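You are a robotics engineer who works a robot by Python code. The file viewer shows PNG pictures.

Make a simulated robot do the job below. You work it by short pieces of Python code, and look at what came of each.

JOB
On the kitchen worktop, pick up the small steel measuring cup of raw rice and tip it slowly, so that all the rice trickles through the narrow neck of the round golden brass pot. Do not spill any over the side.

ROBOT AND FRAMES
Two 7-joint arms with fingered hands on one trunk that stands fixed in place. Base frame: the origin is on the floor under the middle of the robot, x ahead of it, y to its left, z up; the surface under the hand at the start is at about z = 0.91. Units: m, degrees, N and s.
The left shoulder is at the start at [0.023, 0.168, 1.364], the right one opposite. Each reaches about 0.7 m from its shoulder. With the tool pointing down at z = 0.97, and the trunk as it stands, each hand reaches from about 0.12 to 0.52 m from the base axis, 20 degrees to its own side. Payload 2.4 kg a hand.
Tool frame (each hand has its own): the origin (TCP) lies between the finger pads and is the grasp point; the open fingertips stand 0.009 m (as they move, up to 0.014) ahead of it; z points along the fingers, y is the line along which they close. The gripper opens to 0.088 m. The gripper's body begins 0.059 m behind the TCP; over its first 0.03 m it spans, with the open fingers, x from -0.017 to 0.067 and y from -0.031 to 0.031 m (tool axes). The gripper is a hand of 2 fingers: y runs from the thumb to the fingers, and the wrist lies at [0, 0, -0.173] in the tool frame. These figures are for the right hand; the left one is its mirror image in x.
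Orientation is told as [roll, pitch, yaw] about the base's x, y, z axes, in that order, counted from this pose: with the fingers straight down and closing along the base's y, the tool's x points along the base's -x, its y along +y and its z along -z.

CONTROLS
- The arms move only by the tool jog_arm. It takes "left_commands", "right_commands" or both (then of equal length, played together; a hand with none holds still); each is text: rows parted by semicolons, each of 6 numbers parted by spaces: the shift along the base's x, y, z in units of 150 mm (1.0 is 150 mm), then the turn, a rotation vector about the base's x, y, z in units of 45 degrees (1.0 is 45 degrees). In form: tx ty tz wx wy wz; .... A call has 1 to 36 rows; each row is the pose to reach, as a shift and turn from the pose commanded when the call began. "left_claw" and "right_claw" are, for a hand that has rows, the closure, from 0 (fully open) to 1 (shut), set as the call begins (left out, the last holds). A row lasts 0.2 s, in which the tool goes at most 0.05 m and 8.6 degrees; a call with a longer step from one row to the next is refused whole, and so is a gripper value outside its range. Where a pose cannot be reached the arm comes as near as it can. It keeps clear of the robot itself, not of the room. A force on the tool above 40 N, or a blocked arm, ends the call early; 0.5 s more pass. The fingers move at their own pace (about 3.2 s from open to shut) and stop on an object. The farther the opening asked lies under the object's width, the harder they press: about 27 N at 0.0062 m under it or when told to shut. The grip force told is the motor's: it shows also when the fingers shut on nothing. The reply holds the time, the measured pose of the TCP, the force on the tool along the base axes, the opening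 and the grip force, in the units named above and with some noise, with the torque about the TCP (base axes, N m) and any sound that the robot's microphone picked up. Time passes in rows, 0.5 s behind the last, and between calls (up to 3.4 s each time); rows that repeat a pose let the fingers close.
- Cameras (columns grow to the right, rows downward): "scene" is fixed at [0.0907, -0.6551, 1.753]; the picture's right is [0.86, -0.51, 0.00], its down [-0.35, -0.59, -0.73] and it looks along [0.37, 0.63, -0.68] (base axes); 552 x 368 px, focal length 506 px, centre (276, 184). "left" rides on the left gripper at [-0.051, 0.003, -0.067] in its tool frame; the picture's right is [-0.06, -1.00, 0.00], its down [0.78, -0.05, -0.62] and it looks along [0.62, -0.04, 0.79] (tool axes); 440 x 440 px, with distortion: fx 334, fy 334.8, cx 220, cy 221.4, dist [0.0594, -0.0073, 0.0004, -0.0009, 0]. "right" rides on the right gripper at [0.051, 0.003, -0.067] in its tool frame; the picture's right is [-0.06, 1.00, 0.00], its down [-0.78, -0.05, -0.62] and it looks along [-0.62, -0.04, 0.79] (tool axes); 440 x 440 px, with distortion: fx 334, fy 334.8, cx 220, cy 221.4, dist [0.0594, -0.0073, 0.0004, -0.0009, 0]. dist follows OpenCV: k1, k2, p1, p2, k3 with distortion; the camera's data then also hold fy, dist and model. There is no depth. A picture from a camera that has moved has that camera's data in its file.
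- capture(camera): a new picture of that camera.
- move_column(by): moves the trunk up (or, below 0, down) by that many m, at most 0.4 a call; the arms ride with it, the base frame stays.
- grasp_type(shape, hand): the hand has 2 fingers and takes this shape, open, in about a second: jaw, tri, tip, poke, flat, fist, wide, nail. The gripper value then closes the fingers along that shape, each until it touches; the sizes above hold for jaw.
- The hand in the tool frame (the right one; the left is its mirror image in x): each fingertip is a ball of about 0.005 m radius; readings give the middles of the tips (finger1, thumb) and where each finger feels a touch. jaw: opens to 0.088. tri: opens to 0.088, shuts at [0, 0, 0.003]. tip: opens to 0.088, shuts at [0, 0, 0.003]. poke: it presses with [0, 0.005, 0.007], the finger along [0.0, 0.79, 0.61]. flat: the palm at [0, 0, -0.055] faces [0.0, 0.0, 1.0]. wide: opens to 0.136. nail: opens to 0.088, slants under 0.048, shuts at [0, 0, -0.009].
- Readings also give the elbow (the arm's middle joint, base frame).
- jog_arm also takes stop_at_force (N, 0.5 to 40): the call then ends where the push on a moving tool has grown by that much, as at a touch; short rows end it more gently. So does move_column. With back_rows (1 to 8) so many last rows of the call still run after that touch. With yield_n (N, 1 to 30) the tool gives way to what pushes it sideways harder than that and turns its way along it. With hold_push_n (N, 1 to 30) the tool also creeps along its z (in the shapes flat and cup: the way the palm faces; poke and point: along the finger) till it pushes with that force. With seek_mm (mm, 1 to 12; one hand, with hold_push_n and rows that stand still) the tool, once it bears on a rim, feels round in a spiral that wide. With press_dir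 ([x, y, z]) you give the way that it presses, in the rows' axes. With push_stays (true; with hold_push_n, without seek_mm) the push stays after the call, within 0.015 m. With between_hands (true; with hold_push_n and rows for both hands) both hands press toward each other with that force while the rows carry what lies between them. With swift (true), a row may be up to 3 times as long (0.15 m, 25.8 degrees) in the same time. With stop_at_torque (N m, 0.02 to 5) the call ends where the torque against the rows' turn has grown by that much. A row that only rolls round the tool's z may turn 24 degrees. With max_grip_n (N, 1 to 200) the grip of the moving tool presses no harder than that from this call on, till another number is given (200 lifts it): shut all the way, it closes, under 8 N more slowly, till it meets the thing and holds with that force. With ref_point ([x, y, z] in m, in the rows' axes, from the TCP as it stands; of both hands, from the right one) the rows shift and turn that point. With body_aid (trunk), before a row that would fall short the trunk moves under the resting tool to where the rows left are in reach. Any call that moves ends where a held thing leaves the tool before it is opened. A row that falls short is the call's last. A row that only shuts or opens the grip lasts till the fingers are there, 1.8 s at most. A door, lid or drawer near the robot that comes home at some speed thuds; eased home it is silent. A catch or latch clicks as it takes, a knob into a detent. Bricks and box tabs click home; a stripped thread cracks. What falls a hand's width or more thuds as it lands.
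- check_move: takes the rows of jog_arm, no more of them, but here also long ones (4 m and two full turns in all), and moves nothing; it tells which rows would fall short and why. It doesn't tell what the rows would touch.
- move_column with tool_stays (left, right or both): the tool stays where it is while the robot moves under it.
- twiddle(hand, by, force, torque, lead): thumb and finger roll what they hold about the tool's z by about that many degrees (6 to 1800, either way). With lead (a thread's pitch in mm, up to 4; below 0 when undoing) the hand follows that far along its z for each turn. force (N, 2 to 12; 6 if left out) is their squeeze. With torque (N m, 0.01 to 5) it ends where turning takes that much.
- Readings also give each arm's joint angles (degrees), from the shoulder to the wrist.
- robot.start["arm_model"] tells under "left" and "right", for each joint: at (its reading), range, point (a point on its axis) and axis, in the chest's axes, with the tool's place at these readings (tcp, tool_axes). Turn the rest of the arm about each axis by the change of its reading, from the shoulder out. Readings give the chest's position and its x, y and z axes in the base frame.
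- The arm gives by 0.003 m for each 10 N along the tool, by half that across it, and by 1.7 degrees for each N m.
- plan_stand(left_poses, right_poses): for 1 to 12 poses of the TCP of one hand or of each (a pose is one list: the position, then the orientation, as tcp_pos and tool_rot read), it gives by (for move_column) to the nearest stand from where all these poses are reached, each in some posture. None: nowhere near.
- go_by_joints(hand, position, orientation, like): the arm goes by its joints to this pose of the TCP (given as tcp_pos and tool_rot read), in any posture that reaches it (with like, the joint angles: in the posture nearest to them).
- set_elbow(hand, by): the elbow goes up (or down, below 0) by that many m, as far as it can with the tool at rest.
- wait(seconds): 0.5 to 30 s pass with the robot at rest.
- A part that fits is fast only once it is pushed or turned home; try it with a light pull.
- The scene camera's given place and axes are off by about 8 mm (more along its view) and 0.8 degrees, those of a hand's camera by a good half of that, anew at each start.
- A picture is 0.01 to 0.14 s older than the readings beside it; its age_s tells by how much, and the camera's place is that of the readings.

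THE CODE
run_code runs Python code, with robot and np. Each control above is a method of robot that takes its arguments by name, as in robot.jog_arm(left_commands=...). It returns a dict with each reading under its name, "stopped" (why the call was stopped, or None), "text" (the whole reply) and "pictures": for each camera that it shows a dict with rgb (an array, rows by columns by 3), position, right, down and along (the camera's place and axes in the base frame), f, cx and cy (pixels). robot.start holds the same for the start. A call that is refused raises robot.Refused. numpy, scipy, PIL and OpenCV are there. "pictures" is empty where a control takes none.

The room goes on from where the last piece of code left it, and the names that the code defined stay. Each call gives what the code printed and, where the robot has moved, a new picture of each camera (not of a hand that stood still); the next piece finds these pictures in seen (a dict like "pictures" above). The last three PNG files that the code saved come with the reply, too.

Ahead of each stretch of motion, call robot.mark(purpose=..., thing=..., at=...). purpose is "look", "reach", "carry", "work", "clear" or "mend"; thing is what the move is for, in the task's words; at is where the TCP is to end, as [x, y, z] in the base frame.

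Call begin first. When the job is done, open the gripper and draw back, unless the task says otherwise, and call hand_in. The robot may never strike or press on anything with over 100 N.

Request:
begin()

```text
The code runs in /workdir/runs/start0.
clock: 0.0
left_tcp_pos: [0.3565, -0.04, 1.3853]
left_tool_rot: [-0.1, 0.1, 0.0]
left_force: [-0.3, 0.0, -0.5]
left_wrist_torque: [0.02, 0.0, -0.06]
left_grip_width: 0.0881
left_grasp_force: 0.0
left_shape: jaw
left_fingertips: [[0.0006, 0.0495, 0.0033], [0.0, -0.0506, 0.003]]
left_joint angles: [115.5, 9.5, -81.5, 79.7, -67.4, 105.8, -14.7]
left_elbow: [0.2642, 0.1837, 1.4808]
right_tcp_pos: [0.3045, -0.3492, 1.3717]
right_tool_rot: [0.1, 0.0, -0.2]
right_force: [-0.6, 0.7, -0.8]
right_wrist_torque: [-0.02, 0.0, 0.03]
right_grip_width: 0.0885
right_grasp_force: 0.0
right_shape: jaw
right_fingertips: [[-0.0005, 0.0489, 0.0045], [-0.0005, -0.0487, 0.0031]]
right_joint angles: [-0.6, 125.3, 10.4, 100.0, -53.9, 91.2, 104.3]
right_elbow: [0.0545, -0.385, 1.5214]
trunk travel left (down, up): [-0.592, 0.258]
chest position: [0.0067, -0.002, 1.3633]
chest axes: [[0.9999, 0.0, -0.0148], [0.0, 1.0, 0.0015], [0.0148, -0.0015, 0.9999]]
at 0 s; pictures: scene, right, left
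```

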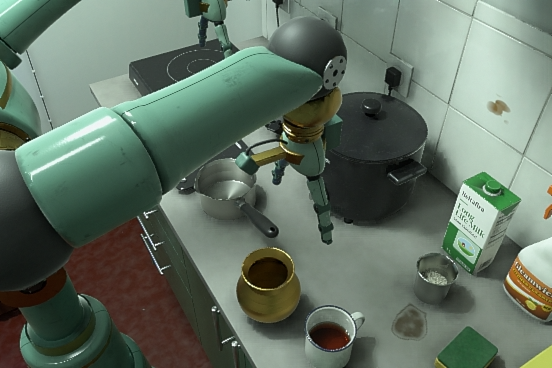

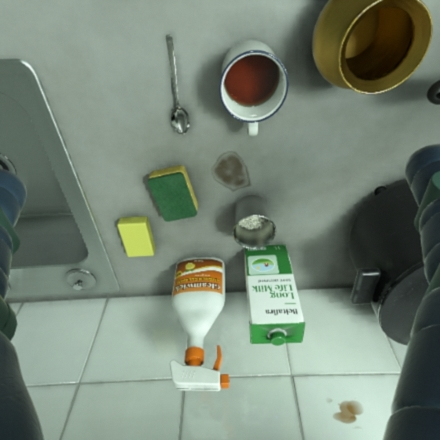

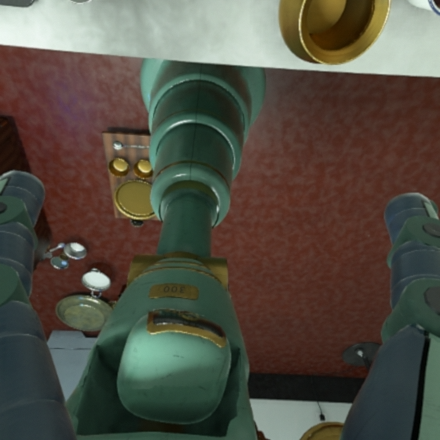

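```python
from PIL import Image
import cv2, json
S=robot.start
print(S.keys())
for k,p in S['pictures'].items():
    print(k,{a:(b if a!='rgb' else b.shape) for a,b in p.items()})
print(json.dumps(S['arm_model'],default=lambda x:np.array(x).tolist()))
def crop(p,box,s,name):
    im=Image.fromarray(np.asarray(p['rgb']).astype(np.uint8)).crop(box)
    im=im.resize((int(im.width*s),int(im.height*s)),Image.BICUBIC); im.save(name)
P0=S['pictures']
crop(P0['scene'],(200,150,552,368),4,'a.png')
crop(P0['right'],(200,0,440,300),4,'b.png')
crop(P0['scene'],(0,0,552,368),2.5,'c.png')
```

```text
dict_keys(['stopped', 'text', 'clock', 'left_tcp_pos', 'left_tool_rot', 'left_force', 'left_wrist_torque', 'left_grip_width', 'left_grasp_force', 'left_shape', 'left_fingertips', 'left_joint angles', 'left_elbow', 'right_tcp_pos', 'right_tool_rot', 'right_force', 'right_wrist_torque', 'right_grip_width', 'right_grasp_force', 'right_shape', 'right_fingertips', 'right_joint angles', 'right_elbow', 'trunk travel left (down, up)', 'chest position', 'chest axes', 'pictures', 'arm_model'])
scene {'position': array([ 0.0907, -0.6551,  1.753 ]), 'right': array([ 0.8603, -0.5098,  0.    ]), 'down': array([-0.3474, -0.5863, -0.7319]), 'along': array([ 0.3731,  0.6296, -0.6815]), 'f': 505.5, 'cx': 276.0, 'cy': 184.0, 'age_s': 0.116, 'rgb': (368, 552, 3)}
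right {'position': array([ 0.2538, -0.3455,  1.4389]), 'right': array([0.0654, 0.9978, 0.001 ]), 'down': array([ 0.7842, -0.0521,  0.6183]), 'along': array([ 0.617 , -0.0397, -0.7859]), 'f': 334.0, 'cx': 220.0, 'cy': 221.4, 'fy': 334.8, 'dist': array([ 0.0594, -0.0073,  0.0004, -0.0009,  0.    ]), 'model': 'radial', 'age_s': 0.103, 'rgb': (440, 440, 3)}
left {'position': array([ 0.4076, -0.0362,  1.4516]), 'right': array([ 0.0616, -0.9981,  0.    ]), 'down': array([-0.7839, -0.0484,  0.619 ]), 'along': array([-0.6178, -0.0382, -0.7854]), 'f': 334.0, 'cx': 220.0, 'cy': 221.4, 'fy': 334.8, 'dist': array([ 0.0594, -0.0073,  0.0004, -0.0009,  0.    ]), 'model': 'radial', 'age_s': 0.106, 'rgb': (440, 440, 3)}
{"left": {"at": [115.48, 9.47, -81.49, 79.75, -67.41, 105.78, -14.7], "range": [[-66.0, 170.0], [-23.0, 147.0], [-147.0, 147.0], [2.0, 144.0], [-164.0, 164.0], [-115.0, 115.0], [-172.0, 172.0]], "point": [[0.0162, 0.1058, 0.0002], [0.0162, 0.1698, 0.0001], [0.0884, 0.1832, 0.0347], [0.259, 0.1877, 0.1211], [0.3017, 0.1227, 0.1538], [0.3424, -0.0352, 0.201], [0.3433, -0.0354, 0.146]], "axis": [[0.0, -1.0, 0.0015], [-0.4326, 0.0013, 0.9016], [-0.8893, -0.1652, -0.4265], [0.4498, -0.1472, -0.8809], [-0.2396, 0.9303, -0.2779], [0.9671, 0.2537, 0.0154], [-0.0165, 0.0021, 0.9999]], "slides": [false, false, false, false, false, false, false], "tcp": [0.3453, -0.0356, 0.0279], "tool_axes": [[-0.9999, 0.0001, -0.0165], [0.0001, 1.0, -0.0021], [0.0165, -0.0021, -0.9999]]}, "right": {"at": [-0.56, 125.29, 10.42, 99.99, -53.86, 91.19, 104.3], "range": [[-66.0, 170.0], [-23.0, 147.0], [-147.0, 147.0], [2.0, 144.0], [-164.0, 164.0], [-115.0, 115.0], [-172.0, 172.0]], "point": [[0.0162, -0.1017, 0.0005], [0.0162, -0.1658, 0.0006], [0.0166, -0.2319, 0.0476], [0.0444, -0.3834, 0.161], [0.1266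, -0.3854, 0.1804], [0.291, -0.344, 0.1868], [0.292, -0.3441, 0.1318]], "axis": [[0.0, -1.0, 0.0015], [-1.0, 0.0, 0.0071], [0.0041, -0.8154, 0.5789], [-0.1751, 0.5693, 0.8032], [0.9689, 0.2445, 0.0379], [-0.2444, 0.9697, -0.0063], [0.0181, -0.0019, -0.9998]], "slides": [false, false, false, false, false, false, false], "tcp": [0.2941, -0.3443, 0.0137], "tool_axes": [[-0.9998, 0.0026, -0.0181], [0.0027, 1.0, -0.0019], [0.0181, -0.0019, -0.9998]]}}
at 0 s; pictures: a.png, b.png, c.png
```

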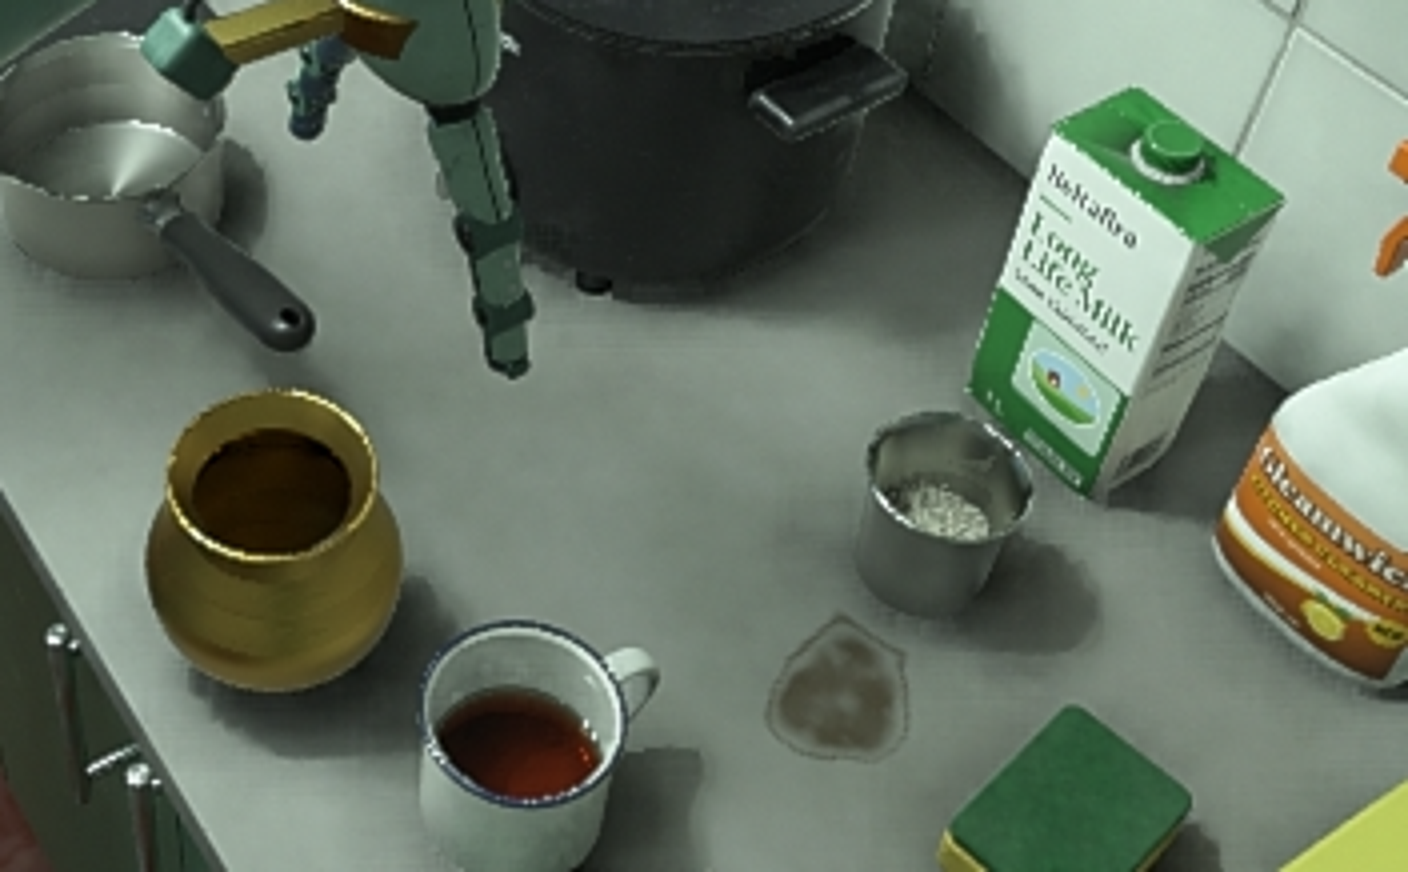

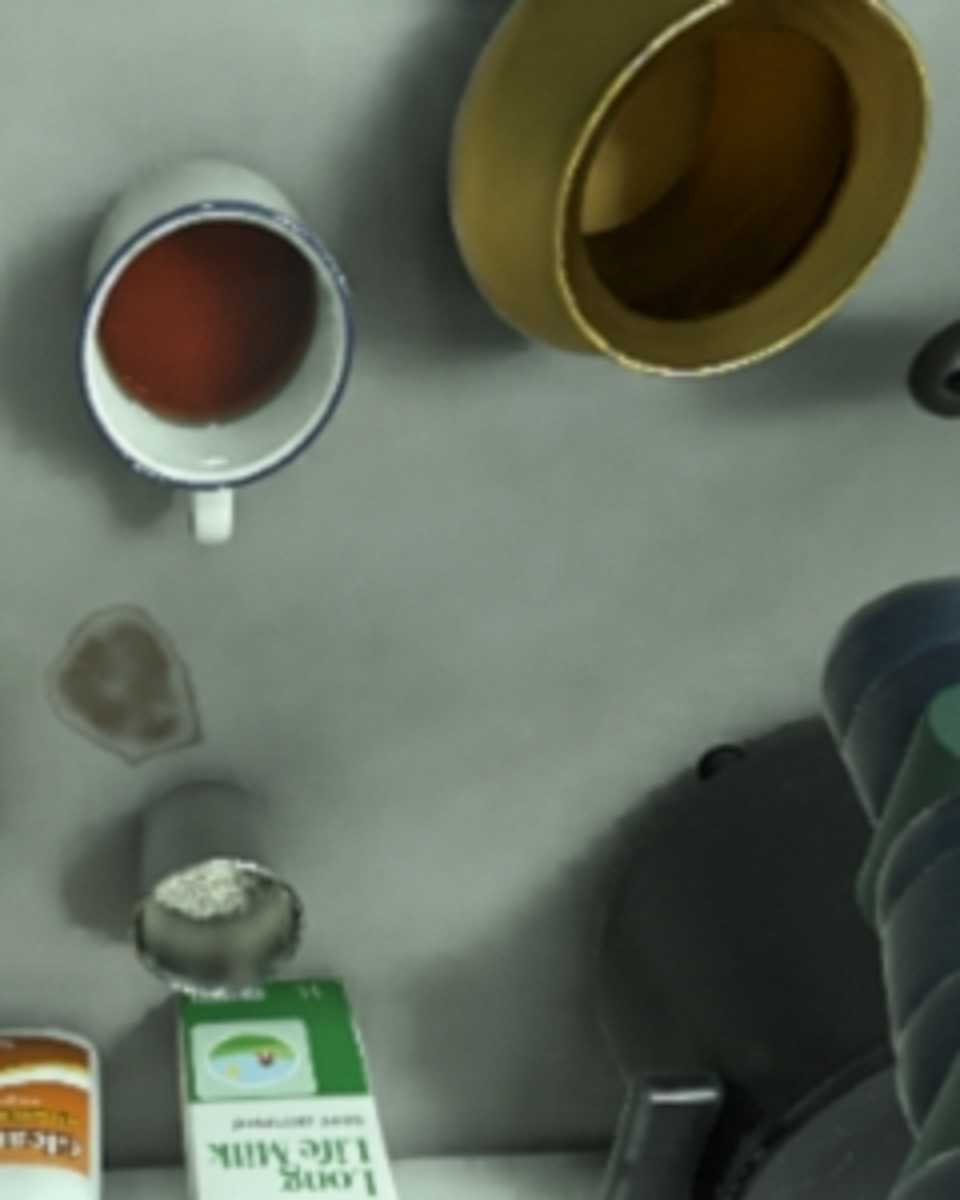

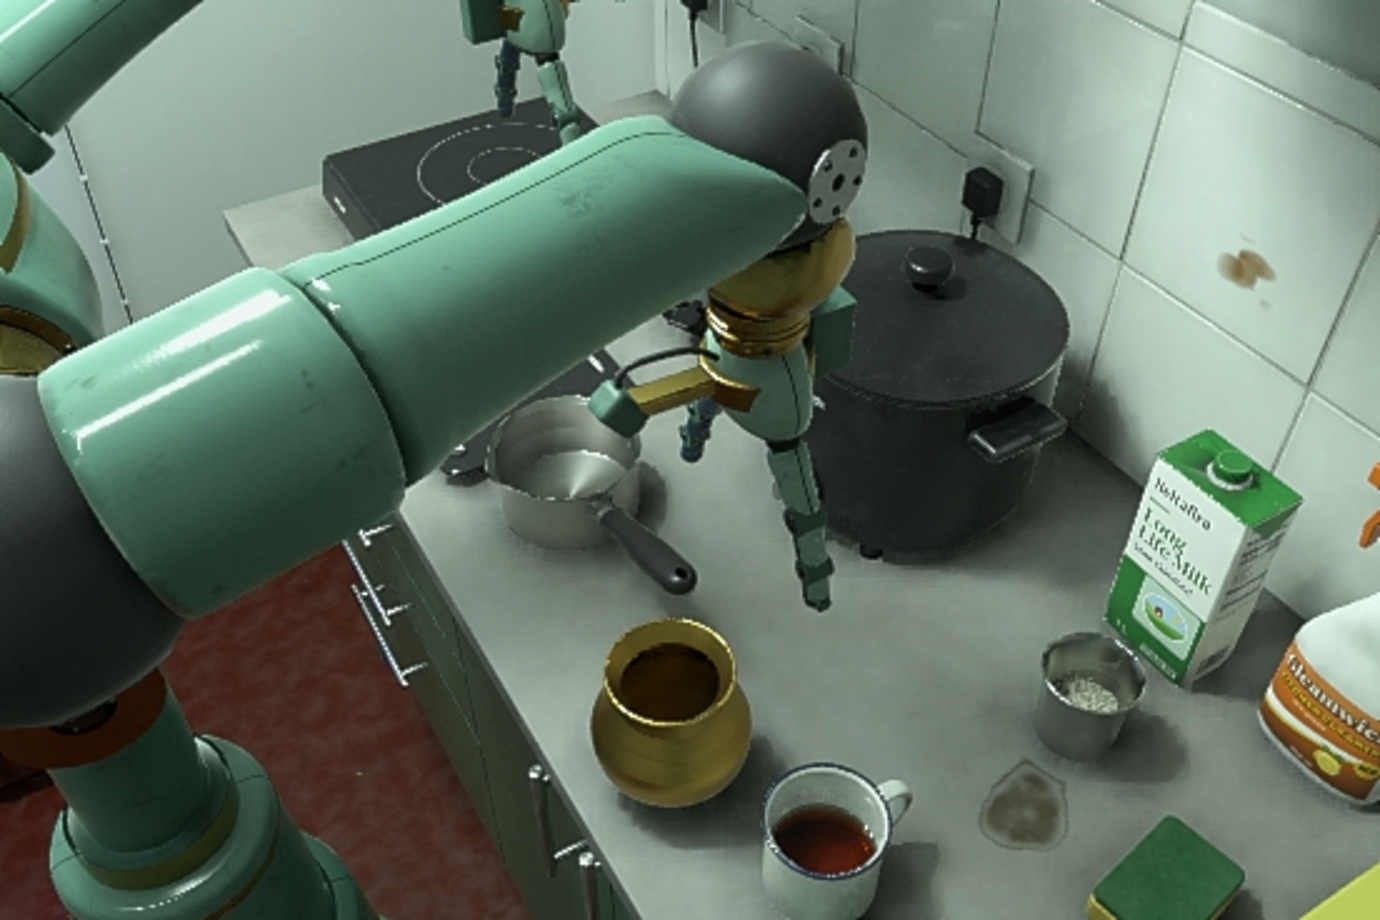

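```python
def Kd(p):
    K=np.array([[p['f'],0,p['cx']],[0,p.get('fy',p['f']),p['cy']],[0,0,1.]])
    return K,np.array(p.get('dist',np.zeros(5)),float)
def Rc(p): return np.array([p['right'],p['down'],p['along']],float)
def ray(p,u,v):
    K,d=Kd(p)
    x=cv2.undistortPoints(np.array([[[u,v]]],float),K,d)[0,0]
    r=Rc(p).T@np.array([x[0],x[1],1]); return r/np.linalg.norm(r)
def onz(p,u,v,z):
    r=ray(p,u,v); o=np.array(p['position']); return o+r*(z-o[2])/r[2]
def proj(p,X):
    K,d=Kd(p); X=np.atleast_2d(X)
    c=(X-np.array(p['position']))@Rc(p).T
    return cv2.projectPoints(c.astype(float),np.zeros(3),np.zeros(3),K,d)[0][:,0]
def tri(obs):
    A=np.zeros((3,3));b=np.zeros(3)
    for p,u,v in obs:
        r=ray(p,u,v);M=np.eye(3)-np.outer(r,r);A+=M;b+=M@np.array(p['position'])
    X=np.linalg.solve(A,b)
    return X,[np.round(proj(p,X)[0]-[u,v],1) for p,u,v in obs]
def avg(cam,n=6):
    ps=[robot.capture(camera=cam)['pictures'][cam] for i in range(n)]
    q=dict(ps[-1]); q['rgb']=np.mean([np.asarray(p['rgb'],float) for p in ps],0)
    for k in ['position','right','down','along']: q[k]=np.mean([p[k] for p in ps],0)
    return q
A0={c:avg(c) for c in ['scene','right','left']}
crop(A0['scene'],(400,235,480,315),12,'a.png')
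crop(A0['right'],(220,185,290,255),14,'b.png')
crop(A0['left'],(260,0,440,90),7,'c.png')
print({c:A0[c]['position'] for c in A0})
```

```text
{'scene': array([ 0.0907, -0.6551,  1.753 ]), 'right': array([ 0.2538, -0.3455,  1.4389]), 'left': array([ 0.4076, -0.0362,  1.4516])}
at 0 s; pictures: a.png, b.png, c.png
```

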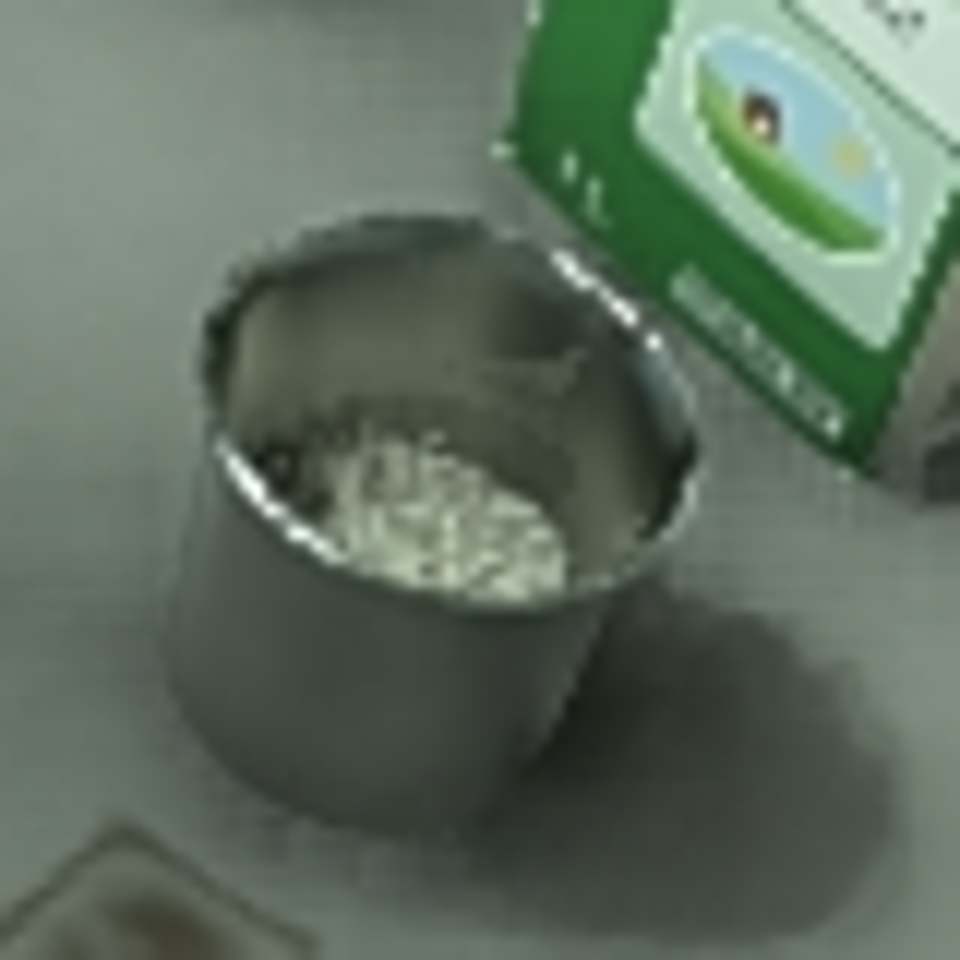

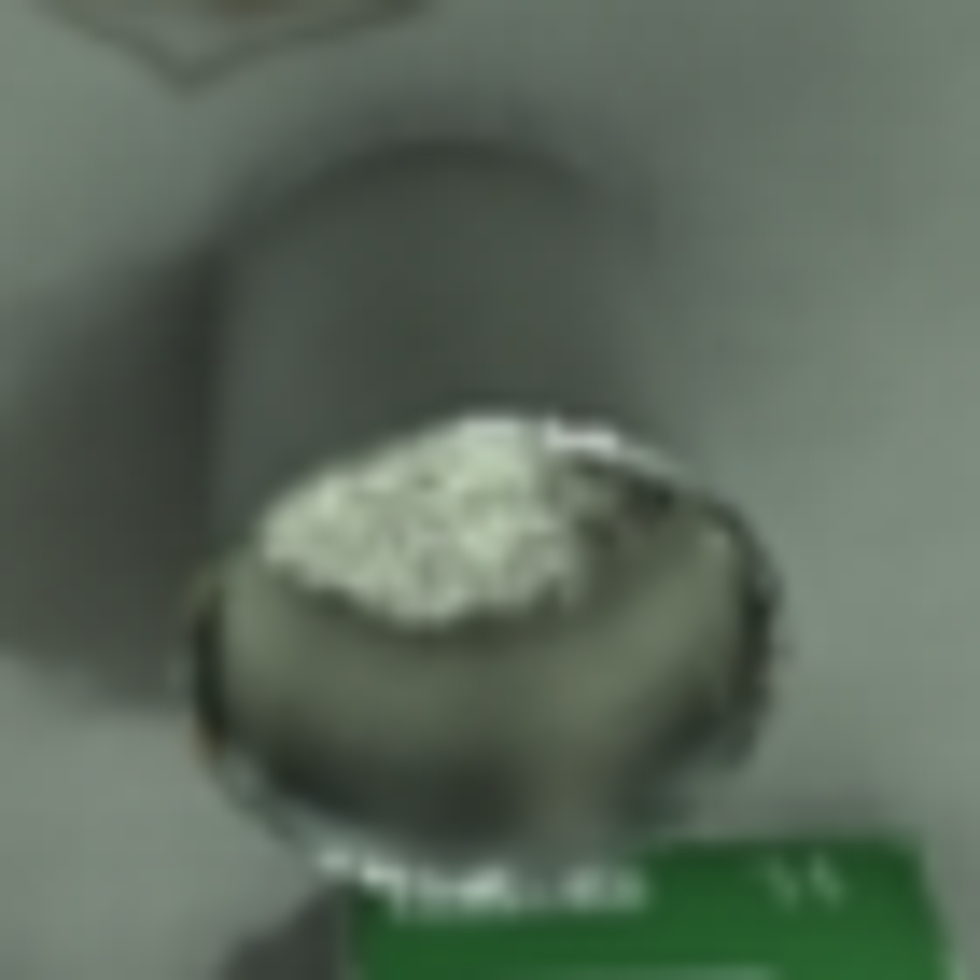

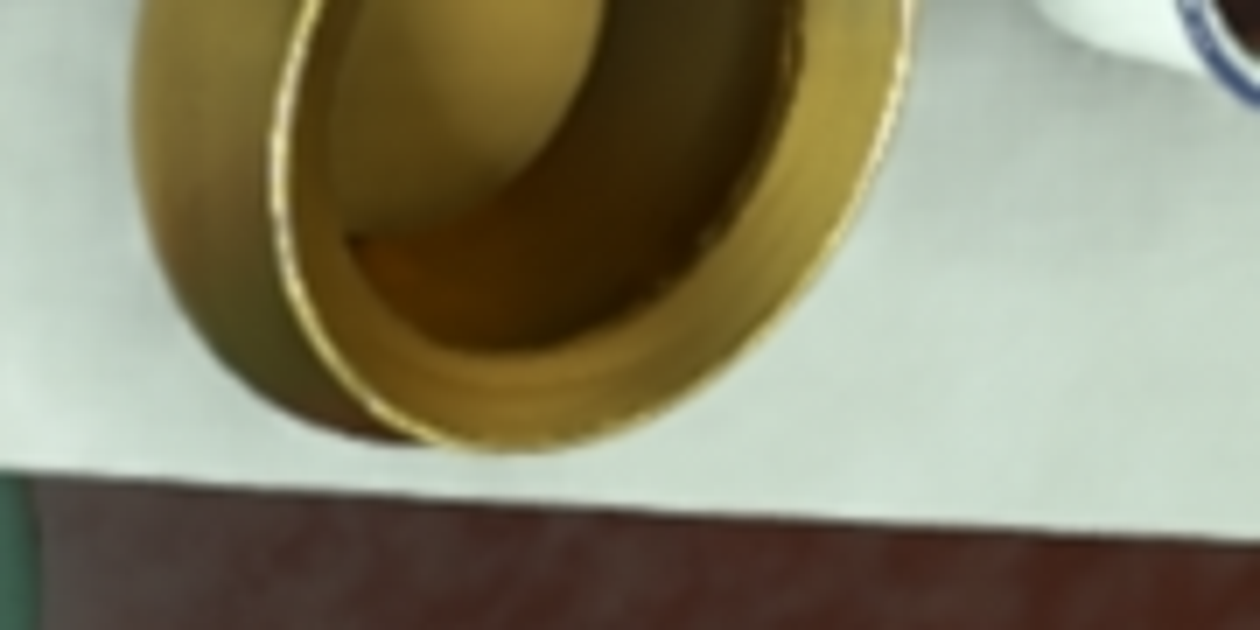

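```python
from scipy.optimize import least_squares
def cp(pts,x0,y0,s): return [((u+.5)/s+x0-.5,(v+.5)/s+y0-.5) for u,v in pts]
def fitc(obs,x0,zfix=None):
    def res(q):
        z=q[2] if zfix is None else zfix
        return np.concatenate([[np.linalg.norm(onz(p,u,v,z)[:2]-q[:2])-q[3] for u,v in pts] for p,pts in obs])
    r=least_squares(res,x0); 
    if zfix is not None: r.x[2]=zfix
    return np.round(r.x,4),round(float(np.sqrt(np.mean(r.fun**2))),4)
cupS=cp([(205,350),(240,275),(310,232),(400,213),(500,232),(590,280),(660,345),(700,440),(680,520),(610,585),(510,610),(410,592),(310,545),(230,460)],400,235,12)
cupR=cp([(190,660),(215,560),(300,475),(400,432),(500,418),(600,435),(700,485),(765,570),(778,660),(745,770),(630,885),(480,910),(340,865),(235,780)],220,185,14)
potS=cp([(170,480),(190,425),(230,398),(280,391),(330,402),(365,435),(377,480),(360,530),(320,553),(270,560),(220,550),(182,520)],200,150,4)
potR=cp([(562,230),(580,150),(630,70),(700,12),(880,3),(915,50),(928,120),(910,210),(860,290),(780,350),(690,374),(620,360),(575,310)],200,0,4)
potL=cp([(312,5),(282,100),(277,200),(300,310),(370,405),(450,445),(530,452),(640,420),(750,340),(840,230),(895,100),(912,10)],260,0,7)
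print('cup',fitc([(A0['scene'],cupS),(A0['right'],cupR)],[.6,-.3,1,.03]))
print('pot',fitc([(A0['scene'],potS),(A0['right'],potR)],[.3,-.2,1,.03]))
print('pot',fitc([(A0['left'],potL),(A0['right'],potR)],[.3,-.2,1,.03]))
print('pot',fitc([(A0['left'],potL),(A0['scene'],potS)],[.3,-.2,1,.03]))
print('pot',fitc([(A0['left'],potL),(A0['scene'],potS),(A0['right'],potR)],[.3,-.2,1,.03]))
for z in [.97,.98,.99,1.0]:
    print(fitc([(A0['scene'],cupS)],[.6,-.3,1,.03],z),fitc([(A0['right'],cupR)],[.6,-.3,1,.03],z))
for z in [1.01,1.02,1.03,1.04,1.05]:
    print([fitc([(A0[c],q)],[.3,-.2,1,.03],z) for c,q in [('scene',potS),('right',potR),('left',potL)]])
# table features
s=A0['scene'];r=A0['right']
print('stain',tri([(s,*cp([(125,825)],400,235,12)[0]),(r,*cp([(200,742)],200,0,4)[0])]))
print('stain2',tri([(s,*cp([(906,655)],200,150,4)[0]),(r,*cp([(185,85)],220,185,14)[0])]))
print('milk',tri([(s,*cp([(505,150)],400,235,12)[0]),(r,*cp([(915,835)],220,185,14)[0])]))
print('milk2',tri([(s,*cp([(865,475)],400,235,12)[0]),(r,*cp([(345,870)],220,185,14)[0])]))
cbS=cp([(168,640),(185,710),(240,780),(320,820),(400,832),(480,810)],400,235,12)
cbR=cp([(235,260),(290,195),(360,155),(440,140),(520,152),(590,190)],220,185,14)
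print(fitc([(s,cbS)],[.64,-.31,1,.03],.91),fitc([(r,cbR)],[.64,-.31,1,.03],.91))
```

```text
cup (array([ 0.6399, -0.3075,  0.993 ,  0.039 ]), 0.0058)
pot (array([ 0.3461, -0.1871,  1.0613,  0.0443]), 0.0039)
pot (array([ 0.3541, -0.1709,  1.0241,  0.046 ]), 0.0036)
pot (array([ 0.3621, -0.1698,  1.0318,  0.0466]), 0.0007)
pot (array([ 0.3571, -0.1704,  1.0306,  0.0462]), 0.0046)
(array([ 0.6647, -0.2952,  0.97  ,  0.039 ]), 0.0004) (array([ 0.6517, -0.3081,  0.97  ,  0.0401]), 0.0017)
(array([ 0.6573, -0.2998,  0.98  ,  0.0385]), 0.0004) (array([ 0.6433, -0.3089,  0.98  ,  0.0393]), 0.0017)
(array([ 0.65  , -0.3044,  0.99  ,  0.038 ]), 0.0004) (array([ 0.6348, -0.3097,  0.99  ,  0.0384]), 0.0017)
(array([ 0.6427, -0.309 ,  1.    ,  0.0375]), 0.0004) (array([ 0.6263, -0.3105,  1.    ,  0.0376]), 0.0016)
[(array([ 0.3703, -0.1551,  1.01  ,  0.0484]), 0.0008), (array([ 0.3531, -0.1634,  1.01  ,  0.0492]), 0.0005), (array([ 0.3589, -0.1768,  1.01  ,  0.0483]), 0.0003)]
[(array([ 0.3665, -0.1618,  1.02  ,  0.0478]), 0.0008), (array([ 0.3508, -0.1676,  1.02  ,  0.048 ]), 0.0005), (array([ 0.36  , -0.1736,  1.02  ,  0.0472]), 0.0003)]
[(array([ 0.3627, -0.1686,  1.03  ,  0.0471]), 0.0008), (array([ 0.3484, -0.1718,  1.03  ,  0.0469]), 0.0005), (array([ 0.3611, -0.1704,  1.03  ,  0.0461]), 0.0003)]
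[(array([ 0.359 , -0.1753,  1.04  ,  0.0465]), 0.0007), (array([ 0.3461, -0.1761,  1.04  ,  0.0457]), 0.0005), (array([-877.8078,  -33.9174,    1.04  ,  878.8002]), 0.021)]
[(array([ 0.3552, -0.182 ,  1.05  ,  0.0458]), 0.0007), (array([ 0.3438, -0.1803,  1.05  ,  0.0446]), 0.0005), (array([-735.7949,  -28.5557,    1.05  ,  736.6878]), 0.0205)]
stain (array([ 0.58534584, -0.3121862 ,  0.92598448]), [array([-2.5,  2.6]), array([0.4, 3.7])])
stain2 (array([ 0.59851475, -0.3430728 ,  0.92163717]), [array([-2.7,  2.8]), array([0.4, 3.9])])
milk (array([ 0.74733074, -0.23591623,  0.91195774]), [array([-1.6,  3.1]), array([1.2, 3.3])])
milk2 (array([ 0.74084706, -0.3233668 ,  0.92129368]), [array([-1.9,  3.4]), array([1.1, 3.5])])
(array([ 0.6546, -0.3011,  0.91  ,  0.0298]), 0.0002) (array([ 0.638 , -0.3106,  0.91  ,  0.0295]), 0.0001)
at 0 s; pictures: none, as the robot has not moved
```

```python
from scipy.spatial.transform import Rotation as Ro
R0=np.diag([-1.,1,-1])
def rpy2R(r): return Ro.from_euler('xyz',r,degrees=True).as_matrix()@R0
def R2rpy(R): return Ro.from_matrix(R@R0.T).as_euler('xyz',degrees=True)
def Rg(az,dn,up=True):
    a,d=np.radians([az,dn]); z=np.array([np.cos(a)*np.cos(d),np.sin(a)*np.cos(d),-np.sin(d)])
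    y=np.array([-np.sin(a),np.cos(a),0])*(-1 if up else 1)
    return np.column_stack([np.cross(y,z),y,z])
for up in [True,False]:
  for dn in [15,30,40,50,60,75,90]:
    out=[]
    for az in [-30,-12,10,30]:
        o=robot.plan_stand(right_poses=[[0.643,-0.308,0.955]+list(map(float,R2rpy(Rg(az,dn,up))))])
        out.append(o.get('by',o.get('text')) if isinstance(o,dict) else o)
    print(up,dn,out)
print(o)
mugS=cp([(422,700),(445,650),(520,622),(590,650),(625,720),(605,780),(535,803),(460,778)],200,150,4)
mugR=cp([(82,350),(110,265),(210,203),(310,240),(350,330),(310,440),(210,487),(110,440)],200,0,4)
print(fitc([(s,mugS),(r,mugR)],[.4,-.3,1,.04]))
for n,(u,v) in dict(sponge=(196,212),sponge2=(150,180),bottle=(198,258),wall=(150,296),cooker=(352,230),cookerfoot=(380,190),panh=(430,93)).items(): print(n,onz(r,u,v,.91))
print('milk top',tri([(s,*cp([(1058,128)],200,150,4)[0]),(r,304,322)]),tri([(s,*cp([(1200,245)],200,150,4)[0]),(r,250,324)]))
print('cooker handle',tri([(s,*cp([(790,132)],200,150,4)[0]),(r,361,273)]))
print('pan handle',tri([(s,*cp([(290,320)],200,150,4)[0]),(r,438,94)]))
```

```text
True 15 [-0.4, -0.4, -0.4, -0.4]
True 30 [-0.4, -0.4, -0.4, None]
True 40 [-0.4, -0.4, -0.4, None]
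True 50 [None, None, None, None]
True 60 [None, None, None, None]
True 75 [None, None, None, None]
True 90 [None, None, None, None]
False 15 [-0.4, -0.4, -0.4, -0.4]
False 30 [-0.4, -0.4, -0.4, None]
False 40 [-0.4, -0.4, -0.4, None]
False 50 [None, None, None, None]
False 60 [None, None, None, None]
False 75 [None, None, None, None]
False 90 [None, None, None, None]
{'stopped': None, 'text': 'by: None', 'by': None, 'pictures': {}}
(array([ 0.3901, -0.3142,  1.0144,  0.0418]), 0.0046)
sponge [ 0.6424427  -0.41785538  0.91      ]
sponge2 [ 0.56460362 -0.4936689   0.91      ]
bottle [ 0.7678768  -0.42722904  0.91      ]
wall [ 0.88687625 -0.55653872  0.91      ]
cooker [ 0.7090313  -0.10488704  0.91      ]
cookerfoot [ 0.61481356 -0.07097923  0.91      ]
panh [ 0.44330689 -0.03795172  0.91      ]
milk top (array([ 0.76035405, -0.22995848,  1.09318401]), [array([-0.3,  2.9]), array([2. , 2.8])]) (array([ 0.74614323, -0.32381239,  1.10372932]), [array([-0.7,  3.2]), array([1.7, 3.2])])
cooker handle (array([ 0.68066382, -0.13797761,  1.05708828]), [array([-0.2,  2. ]), array([1.6, 2. ])])
pan handle (array([ 0.38880665, -0.12953417,  1.07864914]), [array([-2.6,  0.3]), array([-3.4,  4.3])])
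at 0 s; pictures: scene
```

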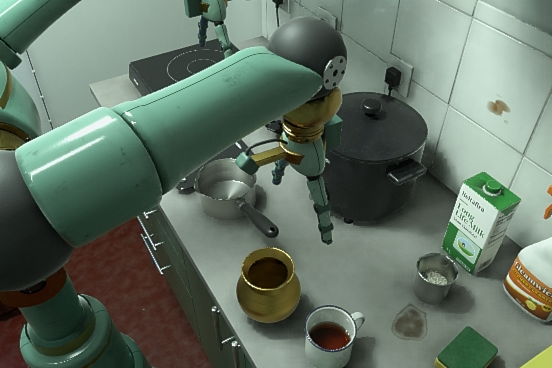

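```python
AM=S['arm_model']
def fk(q,hand='right',cpos=None,cax=None):
    m=AM[hand]; R=np.eye(3);t=np.zeros(3);pts=[]
    for i in range(7):
        a=np.array(m['axis'][i]);a=a/np.linalg.norm(a);p=np.array(m['point'][i])
        pts.append(R@p+t)
        Ri=Ro.from_rotvec(a*np.radians(q[i]-m['at'][i])).as_matrix()
        t=R@(p-Ri@p)+t;R=R@Ri
    tcp=R@np.array(m['tcp'])+t;T=R@np.array(m['tool_axes']).T
    cpos=np.array(S['chest position'] if cpos is None else cpos);C=np.array(S['chest axes'] if cax is None else cax).T
    return C@tcp+cpos,C@T,np.array(pts)@C.T+cpos
t,T,pts=fk(S['right_joint angles']);print(t,T,pts)
print(np.linalg.norm(pts[3]-pts[1]),np.linalg.norm(pts[5]-pts[3]))
for e in [2,10,20,30,40,144]:
    q=list(S['right_joint angles']);q[3]=e;_,_,p=fk(q);print(e,np.linalg.norm(p[5]-p[1]))
rp=list(map(float,R2rpy(Rg(-12,30,True))))
for z in [1.3,1.2,1.15,1.1,1.05,1.0,.955,.9,.8,.7,.6]:
    print(z,[robot.plan_stand(right_poses=[[x,-0.308,z]+rp])['by'] for x in [.5,.55,.58,.6,.62,.64,.66,.68,.72,.76]])
```

```text
[ 0.3009262  -0.34646802  1.37186265] [[-0.99997069  0.00274418  0.00222032]
 [ 0.00269814  1.00000181 -0.00132726]
 [-0.00221893 -0.00136953 -0.99997293]] [[ 0.02290578 -0.10370075  1.36340764]
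 [ 0.02290726 -0.1678009   1.36341148]
 [ 0.02403582 -0.23396321  1.41031248]
 [ 0.0535922  -0.38561897  1.52306058]
 [ 0.13609061 -0.38764901  1.54115023]
 [ 0.30057551 -0.34626718  1.54499204]
 [ 0.30070196 -0.34633567  1.48998246]]
0.27179792674336106 0.2510583742949357
2 0.5208269298072007
10 0.5227681298154816
20 0.5216188023910704
30 0.5165059202354219
40 0.5074685515553049
144 0.21394645579104665
1.3 [0.0, 0.0, 0.0, 0.0, 0.0, 0.0, None, None, None, None]
1.2 [0.0, 0.0, -0.1, -0.1, -0.1, -0.1, None, None, None, None]
1.15 [0.0, 0.0, -0.1, -0.1, -0.1, -0.1, -0.2, None, None, None]
1.1 [0.0, -0.1, -0.2, -0.2, -0.2, -0.2, -0.2, None, None, None]
1.05 [0.0, -0.1, -0.2, -0.3, -0.3, -0.3, -0.3, None, None, None]
1.0 [-0.1, -0.2, -0.2, -0.3, -0.3, -0.3, -0.3, -0.3, None, None]
0.955 [-0.1, -0.2, -0.3, -0.3, -0.4, -0.4, -0.4, -0.4, None, None]
0.9 [-0.2, -0.2, -0.3, -0.4, -0.4, -0.4, -0.4, -0.5, None, None]
0.8 [-0.3, -0.3, -0.4, -0.4, -0.5, -0.5, -0.5, -0.5, -0.5, None]
0.7 [-0.4, -0.4, -0.4, -0.5, -0.5, -0.5, -0.5, -0.5, None, None]
0.6 [-0.4, -0.5, -0.5, -0.5, -0.5, -0.5, -0.5, -0.5, None, None]
at 0 s; pictures: scene
```

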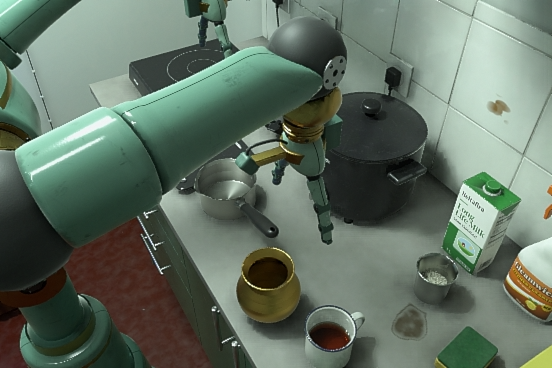

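```python
m=AM['right'];LO,HI=np.array(m['range']).T
AX=[np.array(a)/np.linalg.norm(a) for a in m['axis']];PT=[np.array(p) for p in m['point']]
TA=Ro.from_matrix(np.array(m['tool_axes']).T).as_matrix()
def rod(a,t):
    K=np.array([[0,-a[2],a[1]],[a[2],0,-a[0]],[-a[1],a[0],0]]);return np.eye(3)+np.sin(t)*K+(1-np.cos(t))*K@K
def fkj(q,cpos,C):
    R=C.copy();t=np.array(cpos,float);pts=[];ax=[]
    for i in range(7):
        pts.append(R@PT[i]+t);ax.append(R@AX[i])
        Ri=rod(AX[i],np.radians(q[i]-m['at'][i]));t=R@(PT[i]-Ri@PT[i])+t;R=R@Ri
    tcp=R@np.array(m['tcp'])+t;pts=np.array(pts);ax=np.array(ax)
    return tcp,R@TA,pts,np.vstack([np.cross(ax,tcp-pts).T,ax.T*.2])
C0=Ro.from_matrix(np.array(S['chest axes']).T).as_matrix();c0=np.array(S['chest position'])
def ik(q,p,R,cpos,C=C0,n=25):
    q=np.array(q,float)
    for _ in range(n):
        t,T,pts,J=fkj(q,cpos,C)
        e=np.r_[p-t,.2*Ro.from_matrix(R@T.T).as_rotvec()]
        if np.linalg.norm(e)<2e-4:break
        dq=J.T@np.linalg.solve(J@J.T+2e-4*np.eye(6),e)
        q=np.clip(q+np.clip(np.degrees(dq),-8,8),LO+3,HI-3)
    return q,np.linalg.norm(e),pts
def Rz(a): return rod(np.array([0,0,1.]),np.radians(a))
def Ry(a): return rod(np.array([0,1.,0]),np.radians(a))
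def rows(poses,p0,Rs):
    return '; '.join(' '.join('%.5f'%v for v in np.r_[(np.array(p)-p0)/.15,np.degrees(Ro.from_matrix(R@Rs.T).as_rotvec())/45]) for p,R in poses)
p0=np.array(S['right_tcp_pos']);Rs0=rpy2R(S['right_tool_rot'])
G=np.array([.643,-.308,.952])
res={}
for up in [True,False]:
    q=np.array(S['right_joint angles']);cp_=c0+[0.015,0,-.2];pa=p0+[0,0,-.2];pb=np.array([.57,-.305,1.06])
    for s_ in np.linspace(0,1,25):
        R=Ry(-55*s_)@Rz(180*s_*up)@R0
        q,e,pts=ik(q,pa+(pb-pa)*s_,R,cp_)
        if round(s_*24)%6==0: print(up,q.round(),round(e,4),pts[3].round(3),pts[5].round(3))
    for s_ in np.linspace(0,1,6):
        q,e,pts=ik(q,pb+(G-pb)*s_,R,cp_)
    print('grasp',q.round(),round(e,4),pts[3].round(3),pts[5].round(3));res[up]=q
POT=np.array([.356,-.171,1.03])
def pourpose(psi,phi,th,lip,dn=35,up=True,h=.033,rr=.038):
    a=np.radians(psi+phi);d=np.array([np.cos(a),np.sin(a),0]);ax=np.cross([0,0,1.],d)
    Rt=rod(ax,np.radians(th));return lip-Rt@(d*rr+[0,0,h]),Rt@Rg(psi,dn,up)
out=[]
for by in [-.2,-.05]:
  for phi in [-60,-45,-30,0,30,45,60,90]:
    for psi in [0,20,40,60,80,100]:
        cp_=c0+[0.015*by/-.2,0,by];q=res[True].copy();pa=G+[0,0,by+.2]
        pb,Rb=pourpose(psi,phi,0,POT+[0,0,.1]);E=0;Q=[];W=[];EL=[]
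        for s_ in np.linspace(0,1,10):
            q,e,pts=ik(q,pa+(pb-pa)*s_,Rg(psi*s_,35),cp_);E=max(E,e)
        for th in np.linspace(0,130,14):
            q,e,pts=ik(q,*pourpose(psi,phi,th,POT+[0,0,np.interp(th,[0,60,90],[.1,.03,.015])]),cp_);E=max(E,e);Q.append(q);W.append(pts[5]);EL.append(pts[3])
        Q=np.array(Q);mg=np.minimum(Q-LO,HI-Q).min()
        if E<.002: print(by,phi,psi,'marg',round(mg),'maxstep',np.abs(np.diff(Q,axis=0)).max().round(),Q[0].round(),Q[-1].round(),'w',W[-1].round(2),'el',EL[-1].round(2))
```

```text
True [  3. 124.   8. 102. -55.  93. 105.] 0.0 [ 0.058 -0.39   1.318] [ 0.305 -0.349  1.345]
True [ -9. 118.  20. 102. -66.  78.  66.] 0.0 [ 0.088 -0.401  1.293] [ 0.33  -0.338  1.312]
True [-24. 118.  27. 101. -77.  60.  26.] 0.0 [ 0.117 -0.4    1.28 ] [ 0.357 -0.327  1.269]
True [-38. 123.  30.  97. -90.  39.  -8.] 0.0 [ 0.155 -0.388  1.272] [ 0.389 -0.316  1.218]
True [ -53.  131.   31.   88. -120.   19.  -22.] 0.0001 [ 0.204 -0.361  1.257] [ 0.428 -0.305  1.159]
grasp [ -63.  144.   30.   60. -155.    5.   20.] 0.1631 [ 0.252 -0.315  1.243] [ 0.491 -0.321  1.167]
False [  3. 124.   8. 102. -55.  93. 105.] 0.0 [ 0.058 -0.39   1.318] [ 0.305 -0.349  1.345]
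False [ -7. 123.  13. 102. -61.  74. 108.] 0.0 [ 0.084 -0.391  1.311] [ 0.33  -0.338  1.312]
False [-19. 125.  17. 101. -70.  53. 114.] 0.0 [ 0.116 -0.386  1.305] [ 0.357 -0.327  1.269]
False [-33. 130.  18.  97. -83.  30. 126.] 0.0 [ 0.158 -0.37   1.3  ] [ 0.39  -0.316  1.218]
False [ -51.  133.   27.   88. -121.   17.  162.] 0.0002 [ 0.206 -0.356  1.265] [ 0.428 -0.305  1.16 ]
grasp [ -63.  141.   40.   63. -134.    9.  169.] 0.1849 [ 0.246 -0.324  1.243] [ 0.489 -0.307  1.183]
at 0 s; pictures: none, as the robot has not moved
```

```python
def swivel(pts):
    s_,e,w=pts[1],pts[3],pts[5];u=(w-s_)/np.linalg.norm(w-s_)
    dn=np.array([0,0,-1.]);dn=dn-u*(dn@u);dn/=np.linalg.norm(dn);o=np.cross(dn,u)
    return np.degrees(np.arctan2((e-s_)@o,(e-s_)@dn))  # 0 down, 90 outward
def iks(q0,p,R,cpos,sw,C=C0):
    def f(q):
        t,T,pts,J=fkj(q,cpos,C)
        return np.r_[p-t,.2*Ro.from_matrix(R@T.T).as_rotvec(),(swivel(pts)-sw)*1e-4]
    o=least_squares(f,np.clip(q0,LO+3.1,HI-3.1),bounds=(LO+3,HI-3));t,T,pts,J=fkj(o.x,cpos,C)
    return o.x,np.linalg.norm(o.fun[:6]),pts
rng=np.random.default_rng(0)
for up in [True,False]:
  for sw in [60,90,110]:
    sols=[]
    for k in range(16):
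        q,e,pts=iks(np.r_[70,30,rng.uniform(-90,90),50,rng.uniform(LO[4:],HI[4:])],G,Rg(0,35,up),c0+[.015,0,-.2],sw)
        if e<1e-3 and abs(swivel(pts)-sw)<2 and not any(np.abs(q-s_).max()<5 for s_ in sols):
            sols.append(q);print(up,sw,q.round(),pts[3].round(3),pts[5].round(3))
print(swivel(fkj(S['right_joint angles'],c0,C0)[2]))
```

```text
True 60 [  62.   35.  -49.   48. -129.   35.  -82.] [ 0.25  -0.306  1.065] [ 0.501 -0.308  1.051]
True 60 [ 62.  35. -49.  48.  51. -35.  98.] [ 0.251 -0.306  1.065] [ 0.501 -0.308  1.051]
True 90 [ 75.  40. -85.  48.  67. -25. 111.] [ 0.256 -0.319  1.105] [ 0.501 -0.308  1.051]
True 90 [  75.   40.  -85.   48. -114.   25.  -68.] [ 0.256 -0.319  1.105] [ 0.501 -0.308  1.051]
True 110 [  85.   38. -110.   48. -102.   16.  -61.] [ 0.264 -0.316  1.132] [ 0.501 -0.308  1.051]
True 110 [  85.   38. -110.   48.   78.  -16.  119.] [ 0.264 -0.316  1.132] [ 0.501 -0.308  1.051]
False 60 [  62.   35.  -49.   48. -129.   35.   98.] [ 0.251 -0.306  1.065] [ 0.501 -0.308  1.051]
False 60 [ 62.  35. -49.  48.  51. -35. -82.] [ 0.251 -0.306  1.065] [ 0.501 -0.308  1.051]
False 90 [  75.   40.  -85.   48. -113.   25.  111.] [ 0.256 -0.319  1.105] [ 0.501 -0.308  1.051]
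False 90 [ 75.  40. -85.  48.  67. -25. -69.] [ 0.256 -0.319  1.105] [ 0.501 -0.308  1.051]
False 110 [  85.   38. -110.   48.   78.  -16.  -61.] [ 0.264 -0.316  1.132] [ 0.501 -0.308  1.051]
False 110 [  85.   38. -110.   48. -102.   16.  119.] [ 0.264 -0.316  1.132] [ 0.501 -0.308  1.051]
112.98133560520279
at 0 s; pictures: none, as the robot has not moved
```

```python
def iksw(q,p,R,cpos,sw,C=C0,n=30):
    q=np.array(q,float)
    for _ in range(n):
        t,T,pts,J=fkj(q,cpos,C)
        e=np.r_[p-t,.2*Ro.from_matrix(R@T.T).as_rotvec()]
        es=np.radians(sw-swivel(pts))
        if np.linalg.norm(e)<2e-4 and abs(es)<.02:break
        s_,el,w=pts[1],pts[3],pts[5];u=(w-s_)/np.linalg.norm(w-s_);tg=np.cross(el-s_,u);rad=np.linalg.norm(tg);tg/=rad
        Je=np.array([np.cross(J[3:,i]/.2,el-pts[i])@tg if i<3 else 0 for i in range(7)])
        nv=np.linalg.svd(J)[2][-1]
        dq=J.T@np.linalg.solve(J@J.T+1e-4*np.eye(6),e)+nv*np.clip(.6*es*rad*(Je@nv)/((Je@nv)**2+1e-5),-.1,.1)
        q=np.clip(q+np.clip(np.degrees(dq),-8,8),LO+3,HI-3)
    return q,np.linalg.norm(e),pts
import time;t0=time.time()
for qg in [[75,40,-85,48,-114,25,-68],[75,40,-85,48,67,-25,111]]:
 for by in [-.05]:
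  for phi in [-60,-45,0,30,45,60]:
    for psi in [0,20,40,60,80]:
        cp_=c0+[0.015*by/-.2,0,by];q=np.array(qg,float);pa=G+[0,0,by+.2]
        pb,Rb=pourpose(psi,phi,0,POT+[0,0,.1]);E=0;Q=[];W=[];EL=[]
        for s_ in np.linspace(0,1,12):
            q,e,pts=iksw(q,pa+(pb-pa)*s_,Rg(psi*s_,35),cp_,90);E=max(E,e);Q.append(q)
        for th in np.linspace(0,130,14):
            q,e,pts=iksw(q,*pourpose(psi,phi,th,POT+[0,0,np.interp(th,[0,60,90],[.1,.03,.015])]),cp_,90);E=max(E,e);Q.append(q);W.append(pts[5]);EL.append(pts[3])
            if E>.01:break
        Q=np.array(Q);mg=np.minimum(Q-LO,HI-Q).min(0)
        if E<.003: print(by,phi,psi,'marg',round(mg.min()),mg.argmin()+1,'step',np.abs(np.diff(Q,axis=0)).max().round(),Q[12].round(),Q[-1].round(),'w',W[-1].round(2),'el',EL[-1].round(2))
 print(time.time()-t0)
```

```text
-0.05 -60 40 marg 5 4 step 19.0 [  -6.   78.  -21.  139. -141.   30.  -64.] [ 55.  45. -76.  54. -17. 105. -66.] w [ 0.43 -0.33  1.09] el [ 0.2  -0.34  1.19]
1.4670138359069824
-0.05 45 80 marg 4 6 step 17.0 [ 51.  71. -65.  96. 132. -56.  11.] [  59.   47. -111.  130.  -36. -111.   52.] w [ 0.19 -0.11  1.11] el [ 0.19 -0.35  1.2 ]
-0.05 60 60 marg 8 4 step 19.0 [ 27.  77. -44. 111. 116. -36.  35.] [  52.   50. -108.  127.  -50. -105.   60.] w [ 0.19 -0.13  1.09] el [ 0.17 -0.36  1.19]
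-0.05 60 80 marg 11 4 step 21.0 [ 54.  70. -68.  95. 132. -55.  11.] [ 24.  64. -77. 128. -65. -67.  63.] w [ 0.18 -0.19  1.09] el [ 0.09 -0.4   1.18]
2.735516309738159
at 0 s; pictures: none, as the robot has not moved
```

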